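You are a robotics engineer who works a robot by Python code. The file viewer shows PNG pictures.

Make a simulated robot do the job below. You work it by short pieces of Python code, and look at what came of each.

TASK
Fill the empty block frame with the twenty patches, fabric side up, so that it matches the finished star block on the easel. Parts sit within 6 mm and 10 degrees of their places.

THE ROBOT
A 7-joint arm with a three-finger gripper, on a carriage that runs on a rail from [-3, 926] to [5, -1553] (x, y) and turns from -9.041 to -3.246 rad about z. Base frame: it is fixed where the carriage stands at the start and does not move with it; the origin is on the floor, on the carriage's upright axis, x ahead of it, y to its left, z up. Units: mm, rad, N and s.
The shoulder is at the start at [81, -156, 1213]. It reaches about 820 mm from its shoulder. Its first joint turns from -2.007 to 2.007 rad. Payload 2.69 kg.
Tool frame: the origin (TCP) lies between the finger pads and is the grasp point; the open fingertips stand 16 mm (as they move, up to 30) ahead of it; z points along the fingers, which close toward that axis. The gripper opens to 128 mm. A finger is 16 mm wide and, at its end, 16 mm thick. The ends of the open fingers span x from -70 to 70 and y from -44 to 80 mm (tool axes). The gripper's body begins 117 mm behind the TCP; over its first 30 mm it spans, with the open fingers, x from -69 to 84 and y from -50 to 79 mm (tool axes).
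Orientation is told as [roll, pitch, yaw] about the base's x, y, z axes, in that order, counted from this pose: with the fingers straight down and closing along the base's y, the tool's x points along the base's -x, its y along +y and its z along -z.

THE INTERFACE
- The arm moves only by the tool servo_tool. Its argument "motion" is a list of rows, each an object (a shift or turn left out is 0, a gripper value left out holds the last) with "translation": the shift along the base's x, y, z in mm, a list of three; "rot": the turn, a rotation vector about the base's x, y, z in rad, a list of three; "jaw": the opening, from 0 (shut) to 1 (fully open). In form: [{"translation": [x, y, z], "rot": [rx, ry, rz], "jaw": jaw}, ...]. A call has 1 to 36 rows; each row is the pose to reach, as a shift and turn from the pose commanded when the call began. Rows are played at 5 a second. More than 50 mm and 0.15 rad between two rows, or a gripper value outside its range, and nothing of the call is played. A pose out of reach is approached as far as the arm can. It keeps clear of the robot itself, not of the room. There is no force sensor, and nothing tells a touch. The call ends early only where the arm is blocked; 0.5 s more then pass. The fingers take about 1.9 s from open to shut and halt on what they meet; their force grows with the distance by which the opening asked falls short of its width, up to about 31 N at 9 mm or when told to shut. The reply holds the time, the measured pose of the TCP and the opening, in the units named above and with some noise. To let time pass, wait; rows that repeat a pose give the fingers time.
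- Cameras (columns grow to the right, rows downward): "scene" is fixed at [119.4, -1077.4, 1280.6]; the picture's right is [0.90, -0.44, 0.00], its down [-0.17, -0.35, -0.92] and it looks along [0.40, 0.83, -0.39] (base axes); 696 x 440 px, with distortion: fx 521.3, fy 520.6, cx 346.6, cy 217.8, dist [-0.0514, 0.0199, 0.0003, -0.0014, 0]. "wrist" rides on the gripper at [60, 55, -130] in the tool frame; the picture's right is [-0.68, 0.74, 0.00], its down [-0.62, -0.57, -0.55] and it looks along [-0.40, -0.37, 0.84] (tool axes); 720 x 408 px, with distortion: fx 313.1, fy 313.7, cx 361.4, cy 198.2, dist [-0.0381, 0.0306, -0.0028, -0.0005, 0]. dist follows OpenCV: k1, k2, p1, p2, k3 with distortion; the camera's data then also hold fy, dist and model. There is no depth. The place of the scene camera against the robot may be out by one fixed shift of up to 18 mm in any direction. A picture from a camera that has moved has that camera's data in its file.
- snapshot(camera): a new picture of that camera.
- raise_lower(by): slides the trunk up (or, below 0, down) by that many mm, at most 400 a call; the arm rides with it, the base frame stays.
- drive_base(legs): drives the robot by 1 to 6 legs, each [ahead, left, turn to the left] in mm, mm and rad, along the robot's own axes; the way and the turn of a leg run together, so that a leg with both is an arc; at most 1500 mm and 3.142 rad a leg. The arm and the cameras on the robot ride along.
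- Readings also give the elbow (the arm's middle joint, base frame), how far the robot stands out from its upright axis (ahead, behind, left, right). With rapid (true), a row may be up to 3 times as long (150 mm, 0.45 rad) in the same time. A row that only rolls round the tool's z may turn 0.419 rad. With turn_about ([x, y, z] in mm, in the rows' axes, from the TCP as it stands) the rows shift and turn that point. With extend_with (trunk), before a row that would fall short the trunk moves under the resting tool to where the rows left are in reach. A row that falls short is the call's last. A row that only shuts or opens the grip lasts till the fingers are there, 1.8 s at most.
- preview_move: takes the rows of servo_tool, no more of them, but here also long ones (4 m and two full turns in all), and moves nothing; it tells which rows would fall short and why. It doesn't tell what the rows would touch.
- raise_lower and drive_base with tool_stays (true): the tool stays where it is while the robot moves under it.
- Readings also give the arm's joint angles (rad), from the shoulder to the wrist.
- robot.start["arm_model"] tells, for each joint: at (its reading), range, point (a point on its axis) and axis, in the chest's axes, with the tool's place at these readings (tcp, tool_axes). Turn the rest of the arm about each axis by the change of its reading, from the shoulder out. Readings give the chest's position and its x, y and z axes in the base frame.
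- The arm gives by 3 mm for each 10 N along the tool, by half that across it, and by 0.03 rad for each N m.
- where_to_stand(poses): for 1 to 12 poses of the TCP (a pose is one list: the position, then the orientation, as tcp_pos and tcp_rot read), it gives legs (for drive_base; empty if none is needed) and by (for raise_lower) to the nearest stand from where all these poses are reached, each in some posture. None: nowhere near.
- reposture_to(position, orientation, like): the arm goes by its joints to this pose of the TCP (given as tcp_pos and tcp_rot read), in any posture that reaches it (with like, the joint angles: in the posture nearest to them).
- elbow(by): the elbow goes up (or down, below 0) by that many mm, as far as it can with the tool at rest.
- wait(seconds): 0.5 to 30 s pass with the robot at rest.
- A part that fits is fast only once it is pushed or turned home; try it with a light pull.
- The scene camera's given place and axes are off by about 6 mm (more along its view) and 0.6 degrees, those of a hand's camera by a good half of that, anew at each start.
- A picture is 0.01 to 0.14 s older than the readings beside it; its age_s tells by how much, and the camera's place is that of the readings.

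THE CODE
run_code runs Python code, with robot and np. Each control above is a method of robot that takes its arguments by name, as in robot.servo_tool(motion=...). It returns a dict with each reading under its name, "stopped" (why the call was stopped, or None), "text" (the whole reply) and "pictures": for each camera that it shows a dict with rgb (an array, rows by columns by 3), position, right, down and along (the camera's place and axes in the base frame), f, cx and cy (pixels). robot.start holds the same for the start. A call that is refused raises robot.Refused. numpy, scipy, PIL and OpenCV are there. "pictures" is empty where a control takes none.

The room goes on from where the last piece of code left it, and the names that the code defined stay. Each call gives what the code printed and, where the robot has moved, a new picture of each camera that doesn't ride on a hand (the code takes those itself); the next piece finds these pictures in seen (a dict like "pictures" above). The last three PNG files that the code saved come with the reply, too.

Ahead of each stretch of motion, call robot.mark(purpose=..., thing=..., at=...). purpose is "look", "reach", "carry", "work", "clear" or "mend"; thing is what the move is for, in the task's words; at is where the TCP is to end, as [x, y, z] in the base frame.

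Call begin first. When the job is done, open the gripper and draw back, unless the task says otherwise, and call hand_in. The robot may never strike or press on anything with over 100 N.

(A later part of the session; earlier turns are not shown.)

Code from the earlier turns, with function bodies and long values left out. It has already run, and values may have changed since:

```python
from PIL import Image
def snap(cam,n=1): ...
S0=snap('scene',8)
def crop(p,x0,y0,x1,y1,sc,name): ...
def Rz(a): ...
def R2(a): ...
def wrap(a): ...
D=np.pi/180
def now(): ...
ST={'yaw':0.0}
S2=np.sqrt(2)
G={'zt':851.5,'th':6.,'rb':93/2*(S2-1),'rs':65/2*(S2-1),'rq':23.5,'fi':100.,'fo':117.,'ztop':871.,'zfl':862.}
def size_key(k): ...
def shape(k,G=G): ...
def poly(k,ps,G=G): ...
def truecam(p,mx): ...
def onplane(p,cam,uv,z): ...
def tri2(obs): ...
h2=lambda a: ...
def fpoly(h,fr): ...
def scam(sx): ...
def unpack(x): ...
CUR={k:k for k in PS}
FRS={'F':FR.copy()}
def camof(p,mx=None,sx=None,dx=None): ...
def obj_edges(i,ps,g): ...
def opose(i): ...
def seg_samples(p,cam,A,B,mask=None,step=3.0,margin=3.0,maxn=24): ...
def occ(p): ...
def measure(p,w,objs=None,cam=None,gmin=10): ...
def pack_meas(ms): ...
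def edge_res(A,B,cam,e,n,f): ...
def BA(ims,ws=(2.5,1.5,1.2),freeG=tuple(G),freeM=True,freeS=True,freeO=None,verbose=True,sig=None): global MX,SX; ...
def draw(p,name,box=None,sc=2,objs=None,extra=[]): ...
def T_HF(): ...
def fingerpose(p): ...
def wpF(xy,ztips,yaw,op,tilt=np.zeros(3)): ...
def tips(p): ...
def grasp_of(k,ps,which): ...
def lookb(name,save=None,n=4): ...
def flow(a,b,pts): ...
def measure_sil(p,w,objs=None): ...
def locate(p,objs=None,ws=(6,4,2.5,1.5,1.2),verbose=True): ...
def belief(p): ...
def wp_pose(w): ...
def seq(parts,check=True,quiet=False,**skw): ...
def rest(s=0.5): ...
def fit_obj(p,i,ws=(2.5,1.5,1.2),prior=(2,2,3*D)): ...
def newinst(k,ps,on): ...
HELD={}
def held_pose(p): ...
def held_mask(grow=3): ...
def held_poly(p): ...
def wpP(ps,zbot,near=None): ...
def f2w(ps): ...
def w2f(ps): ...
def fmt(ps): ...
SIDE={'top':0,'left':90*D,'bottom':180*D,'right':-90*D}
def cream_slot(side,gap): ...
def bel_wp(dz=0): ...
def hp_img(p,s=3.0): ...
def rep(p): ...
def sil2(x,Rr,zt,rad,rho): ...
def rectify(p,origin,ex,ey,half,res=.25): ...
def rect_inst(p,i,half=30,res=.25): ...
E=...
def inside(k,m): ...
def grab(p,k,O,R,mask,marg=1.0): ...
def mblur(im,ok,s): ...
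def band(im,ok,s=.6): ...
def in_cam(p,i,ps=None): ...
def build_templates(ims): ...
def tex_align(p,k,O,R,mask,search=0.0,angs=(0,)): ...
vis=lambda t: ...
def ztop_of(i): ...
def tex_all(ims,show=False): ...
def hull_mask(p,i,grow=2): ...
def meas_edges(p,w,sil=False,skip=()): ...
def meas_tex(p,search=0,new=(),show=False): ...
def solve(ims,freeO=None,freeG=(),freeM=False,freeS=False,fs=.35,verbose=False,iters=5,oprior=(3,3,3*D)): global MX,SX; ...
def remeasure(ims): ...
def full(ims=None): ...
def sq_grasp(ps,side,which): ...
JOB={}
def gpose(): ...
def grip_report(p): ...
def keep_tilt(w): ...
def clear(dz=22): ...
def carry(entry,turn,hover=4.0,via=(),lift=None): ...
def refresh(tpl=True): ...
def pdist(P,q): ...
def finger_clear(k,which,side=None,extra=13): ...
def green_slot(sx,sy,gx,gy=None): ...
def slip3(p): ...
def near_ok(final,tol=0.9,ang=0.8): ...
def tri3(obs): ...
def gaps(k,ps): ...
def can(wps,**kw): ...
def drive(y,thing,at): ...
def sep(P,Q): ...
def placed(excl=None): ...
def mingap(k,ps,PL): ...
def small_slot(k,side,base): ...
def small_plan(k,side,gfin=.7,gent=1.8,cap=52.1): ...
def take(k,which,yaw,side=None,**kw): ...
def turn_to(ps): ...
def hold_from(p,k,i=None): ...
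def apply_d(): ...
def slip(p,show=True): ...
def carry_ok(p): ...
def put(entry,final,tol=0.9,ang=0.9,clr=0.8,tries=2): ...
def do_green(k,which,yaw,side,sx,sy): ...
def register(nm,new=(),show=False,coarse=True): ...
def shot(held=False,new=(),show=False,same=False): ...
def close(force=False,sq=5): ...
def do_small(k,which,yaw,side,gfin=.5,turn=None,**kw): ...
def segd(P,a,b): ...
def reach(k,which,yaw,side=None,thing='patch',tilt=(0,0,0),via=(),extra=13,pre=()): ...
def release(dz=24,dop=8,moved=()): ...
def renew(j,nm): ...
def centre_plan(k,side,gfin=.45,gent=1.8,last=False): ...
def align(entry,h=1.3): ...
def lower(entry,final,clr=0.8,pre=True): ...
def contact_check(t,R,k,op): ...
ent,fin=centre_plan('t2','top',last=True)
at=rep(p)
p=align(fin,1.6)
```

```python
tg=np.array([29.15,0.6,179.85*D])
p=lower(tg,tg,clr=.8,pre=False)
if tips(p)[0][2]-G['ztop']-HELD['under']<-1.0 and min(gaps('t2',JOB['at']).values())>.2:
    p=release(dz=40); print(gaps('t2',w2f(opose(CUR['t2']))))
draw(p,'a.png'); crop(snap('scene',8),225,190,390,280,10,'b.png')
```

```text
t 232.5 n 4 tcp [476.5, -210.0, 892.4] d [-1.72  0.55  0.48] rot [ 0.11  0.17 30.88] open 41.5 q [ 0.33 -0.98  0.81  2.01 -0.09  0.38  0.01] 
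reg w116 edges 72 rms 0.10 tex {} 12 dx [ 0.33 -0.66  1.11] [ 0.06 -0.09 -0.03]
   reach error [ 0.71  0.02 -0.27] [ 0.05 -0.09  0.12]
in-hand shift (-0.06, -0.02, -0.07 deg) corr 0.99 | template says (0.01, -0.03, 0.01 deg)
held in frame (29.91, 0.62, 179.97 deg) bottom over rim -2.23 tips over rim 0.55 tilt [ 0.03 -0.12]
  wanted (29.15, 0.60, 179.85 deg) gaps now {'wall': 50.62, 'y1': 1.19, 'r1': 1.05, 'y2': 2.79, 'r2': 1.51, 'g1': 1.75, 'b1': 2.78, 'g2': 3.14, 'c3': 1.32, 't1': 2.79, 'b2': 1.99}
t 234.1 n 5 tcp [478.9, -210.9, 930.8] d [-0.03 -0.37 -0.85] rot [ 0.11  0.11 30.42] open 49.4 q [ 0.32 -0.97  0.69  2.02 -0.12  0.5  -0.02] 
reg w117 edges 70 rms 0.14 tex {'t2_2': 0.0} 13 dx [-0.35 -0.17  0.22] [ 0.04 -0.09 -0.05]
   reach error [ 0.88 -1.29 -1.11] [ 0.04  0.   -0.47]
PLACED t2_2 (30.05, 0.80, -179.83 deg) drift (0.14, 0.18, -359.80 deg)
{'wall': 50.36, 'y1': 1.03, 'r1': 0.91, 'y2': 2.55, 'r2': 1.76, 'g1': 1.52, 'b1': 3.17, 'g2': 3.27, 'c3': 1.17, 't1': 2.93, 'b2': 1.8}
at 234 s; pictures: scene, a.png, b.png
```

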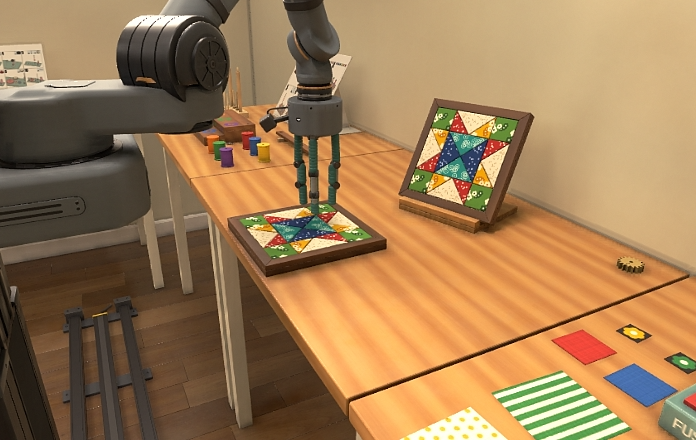

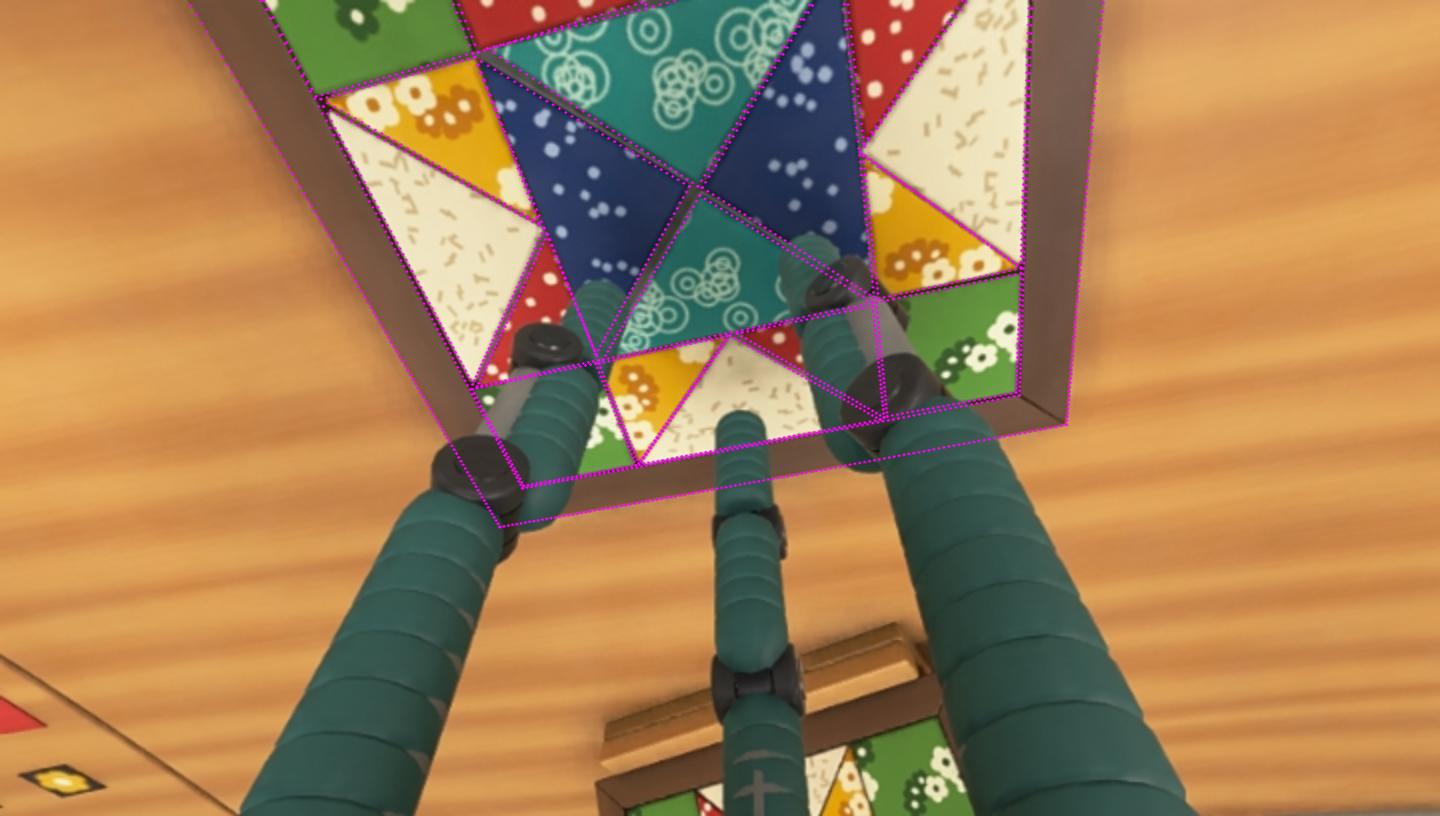

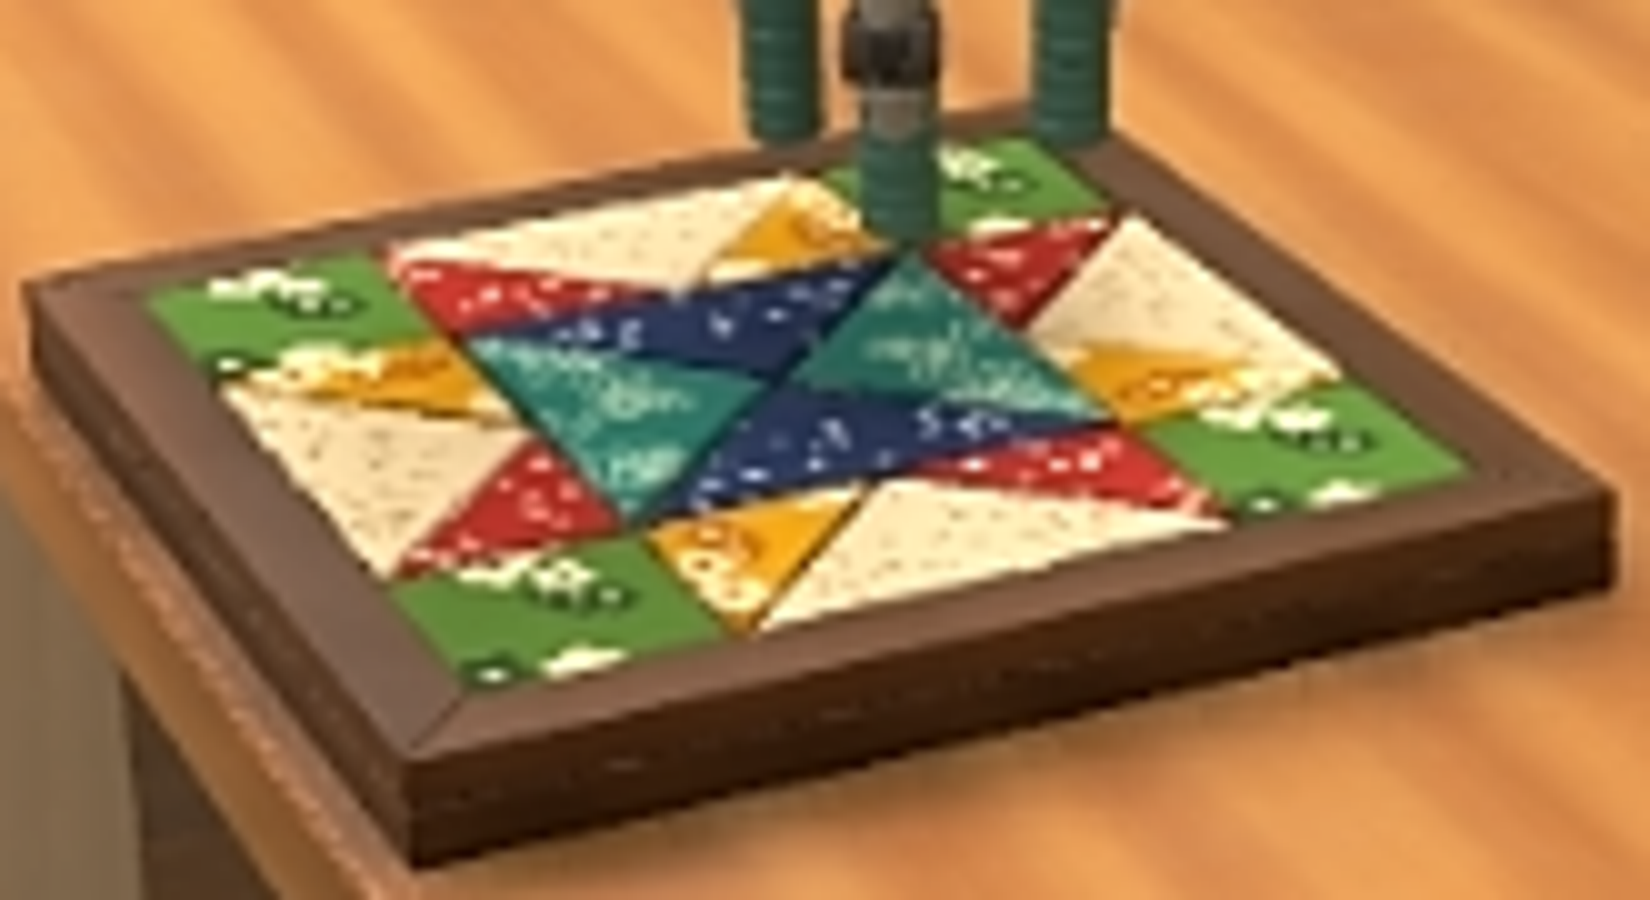

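```python
w=(np.array([395.,-200.,1010.]),ST['yaw']); robot.mark(purpose='clear',thing='block frame',at=[float(v) for v in w[0]])
seq([('move',[w],dict(op=128,minrows=6)),('hold',2)])
p=shot(); ms=meas_tex(p)
rb0=50*(S2-1); rs0=50*(1-1/S2); NOM={}
for k,s in (('c1','right'),('c2','left'),('c3','top'),('c4','bottom')): NOM[k]=np.r_[R2(SIDE[s])@[100-rb0,0],SIDE[s]+np.pi]
for k,s in (('b1','right'),('b2','left'),('t2','top'),('t1','bottom')): NOM[k]=np.r_[R2(SIDE[s])@[50-rb0,0],SIDE[s]+np.pi]
for k,s in (('r1','top'),('r2','right'),('r3','bottom'),('r4','left'),('y1','top'),('y2','left'),('y3','bottom'),('y4','right')):
    sg=1 if k[0]=='r' else -1; NOM[k]=np.r_[R2(SIDE[s])@[50+rs0,sg*(50-rs0)],SIDE[s]+sg*135*D]
for k,s in (('g1',(1,1)),('g2',(1,-1)),('g3',(-1,1)),('g4',(-1,-1))): NOM[k]=np.r_[75.*np.array(s),0]
for k in NOM:
    i=CUR[k]; d=w2f(opose(i))-NOM[k]; o=tex_align(p,i,*in_cam(p,i),occ(p))
    print(k,'off %.1f mm %.1f deg'%(np.linalg.norm(d[:2]),wrap(d[2])/D),'| last picture differs by',(fmt(o['d'])+' cc %.2f'%o['cc']) if o else None)
S1=snap('scene',8); fr=FRS['F']; R=Rz(fr[2]); O=np.r_[fr[:2],G['ztop']]
a=rectify(p,O,-R[:,1],R[:,0],100,1/3)[0]; b=rectify(S1,O,-R[:,1],R[:,0],100,1/3)[0]
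Image.fromarray(np.hstack([x[:600,:600] for x in (a,b,E)])).save('a.png')
Image.fromarray(np.vstack([S0['rgb'],S1['rgb']])).resize((1044,1320)).save('b.png')
print('easel/frame/gear/spools px shift',flow(S0,S1,[[436,100],[530,115],[490,222],[268,268],[385,238],[630,264],[227,157],[263,152],[585,346],[545,405]]).round(2).tolist())
```

```text
t 235.8 n 8 tcp [394.7, -197.1, 1012.3] d [-0.3  2.9  2.3] rot [-0.29  0.11 30.88] open 127.4 q [ 0.27 -1.13  0.32  2.26 -0.17  0.65  0.16] 
reg w118 edges 96 rms 0.17 tex {} 20 dx [ 0.33  0.16 -0.19] [ 0.06 -0.15 -0.05]
   reach error [0.01 1.71 1.28] [-0.25 -0.2  -0.09]
c1 off 0.3 mm 0.5 deg | last picture differs by (0.05, 0.00, -0.02 deg) cc 0.96
c2 off 0.8 mm -0.1 deg | last picture differs by (0.02, 0.01, 0.07 deg) cc 0.94
c3 off 1.2 mm -0.1 deg | last picture differs by (0.01, 0.11, -0.00 deg) cc 0.95
c4 off 1.3 mm -0.0 deg | last picture differs by (-0.08, -0.04, -0.02 deg) cc 0.97
b1 off 1.9 mm 1.0 deg | last picture differs by (0.02, 0.02, 0.06 deg) cc 0.99
b2 off 1.6 mm -0.4 deg | last picture differs by (-0.01, -0.01, 0.05 deg) cc 1.00
t2 off 1.1 mm 0.2 deg | last picture differs by (0.01, -0.04, 0.01 deg) cc 0.97
t1 off 1.7 mm -1.1 deg | last picture differs by (0.01, -0.01, -0.02 deg) cc 0.98
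r1 off 1.0 mm -0.4 deg | last picture differs by (0.03, 0.01, 0.13 deg) cc 0.99
r2 off 1.1 mm 0.6 deg | last picture differs by (0.06, 0.01, 0.10 deg) cc 0.99
r3 off 1.2 mm 1.1 deg | last picture differs by (-0.01, 0.00, -0.03 deg) cc 1.00
r4 off 2.2 mm 0.5 deg | last picture differs by (-0.00, -0.00, 0.02 deg) cc 1.00
y1 off 1.1 mm 0.2 deg | last picture differs by (0.01, 0.01, -0.18 deg) cc 0.92
y2 off 1.6 mm 0.1 deg | last picture differs by (-0.00, -0.02, -0.07 deg) cc 0.95
y3 off 1.7 mm -0.4 deg | last picture differs by (0.00, -0.02, -0.02 deg) cc 0.99
y4 off 1.3 mm -0.3 deg | last picture differs by (-0.04, -0.01, 0.02 deg) cc 0.95
g1 off 0.7 mm -0.5 deg | last picture differs by (0.01, 0.01, -0.05 deg) cc 0.98
g2 off 1.2 mm -0.1 deg | last picture differs by (0.04, -0.03, -0.04 deg) cc 0.97
g3 off 1.2 mm -0.0 deg | last picture differs by (0.01, 0.02, -0.11 deg) cc 1.00
g4 off 1.4 mm -0.1 deg | last picture differs by (0.02, 0.03, -0.03 deg) cc 0.99
easel/frame/gear/spools px shift [[0.029999999329447746, 0.03999999910593033], [0.009999999776482582, -0.03999999910593033], [-0.0, 0.05000000074505806], [0.11999999731779099, -0.4300000071525574], [0.20999999344348907, -0.17000000178813934], [0.009999999776482582, -0.009999999776482582], [-0.009999999776482582, -0.019999999552965164], [9.510000228881836, 9.350000381469727], [0.009999999776482582, -0.10000000149011612], [-0.019999999552965164, -0.0]]
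at 236 s; pictures: scene, a.png, b.png
```

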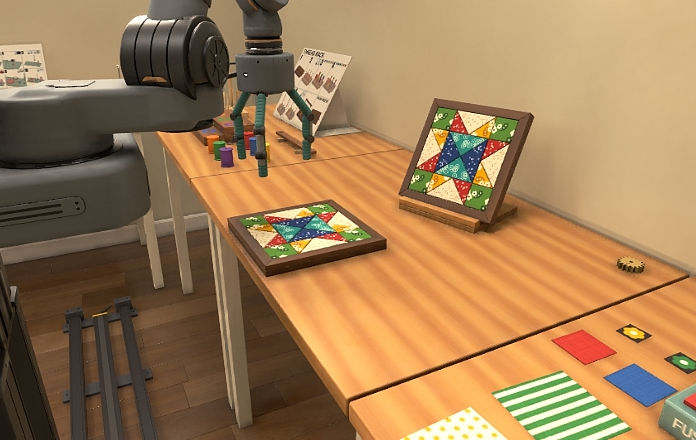

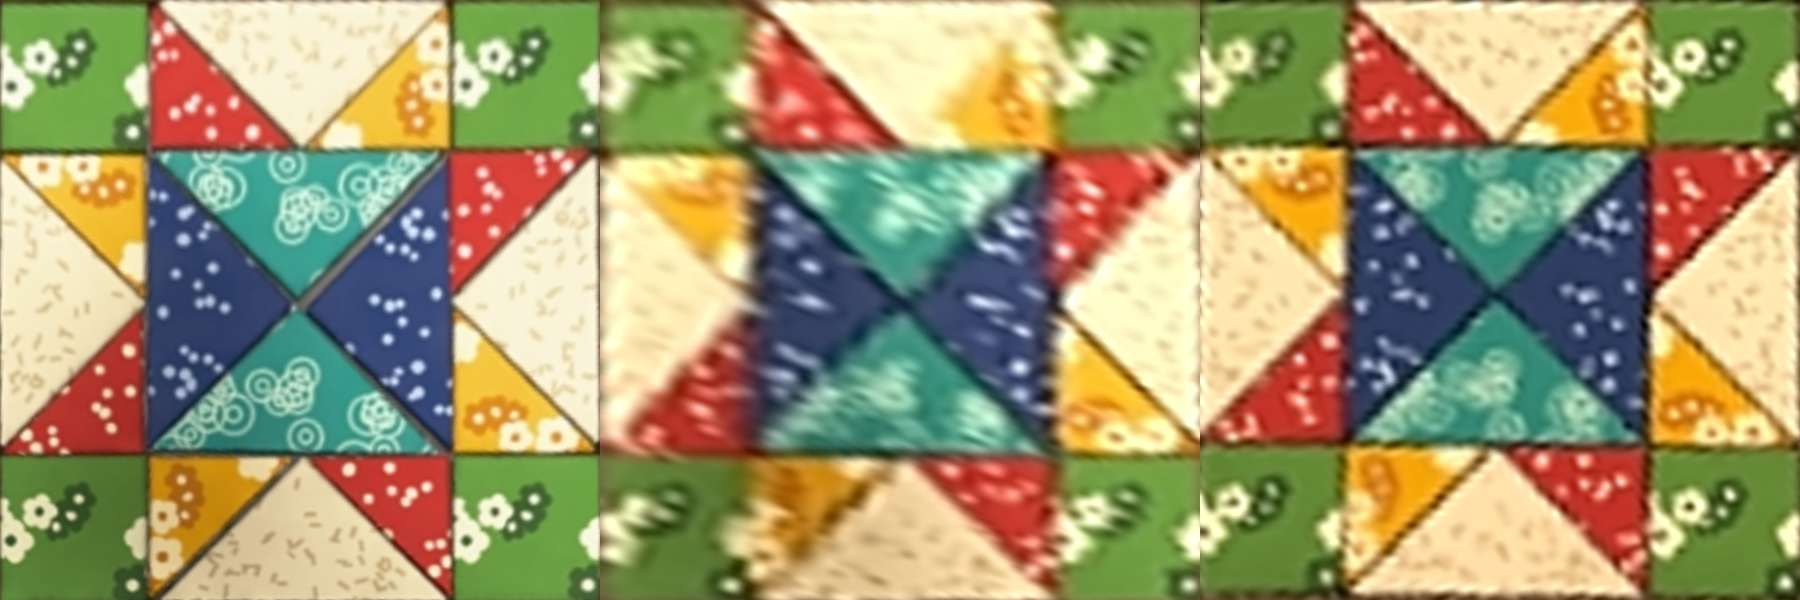

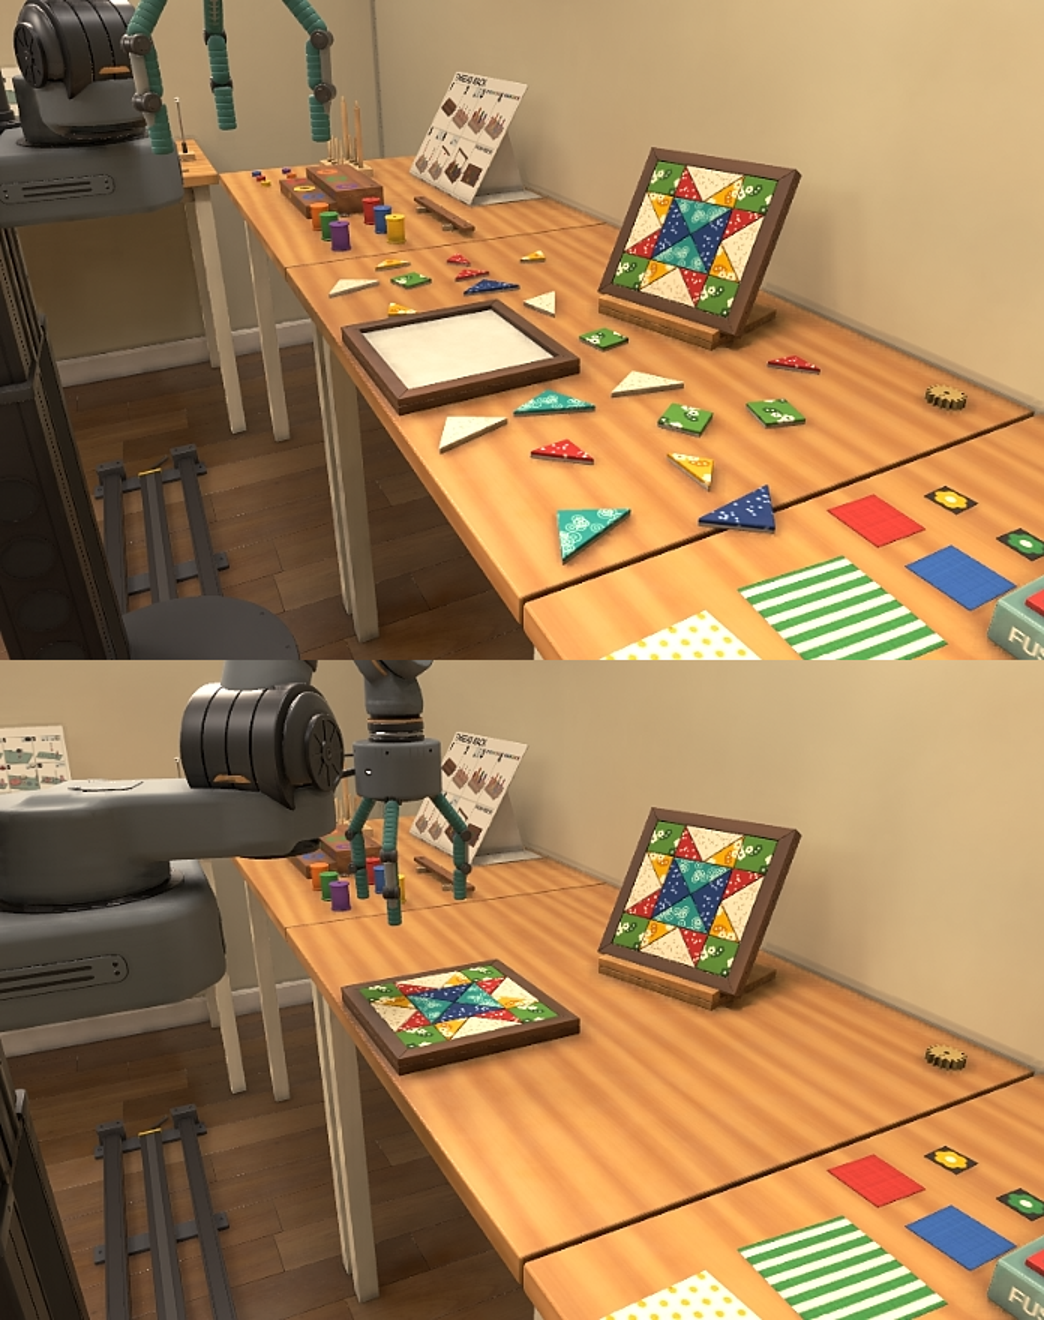

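Request:
hand_in()

```text
Handed in.
```

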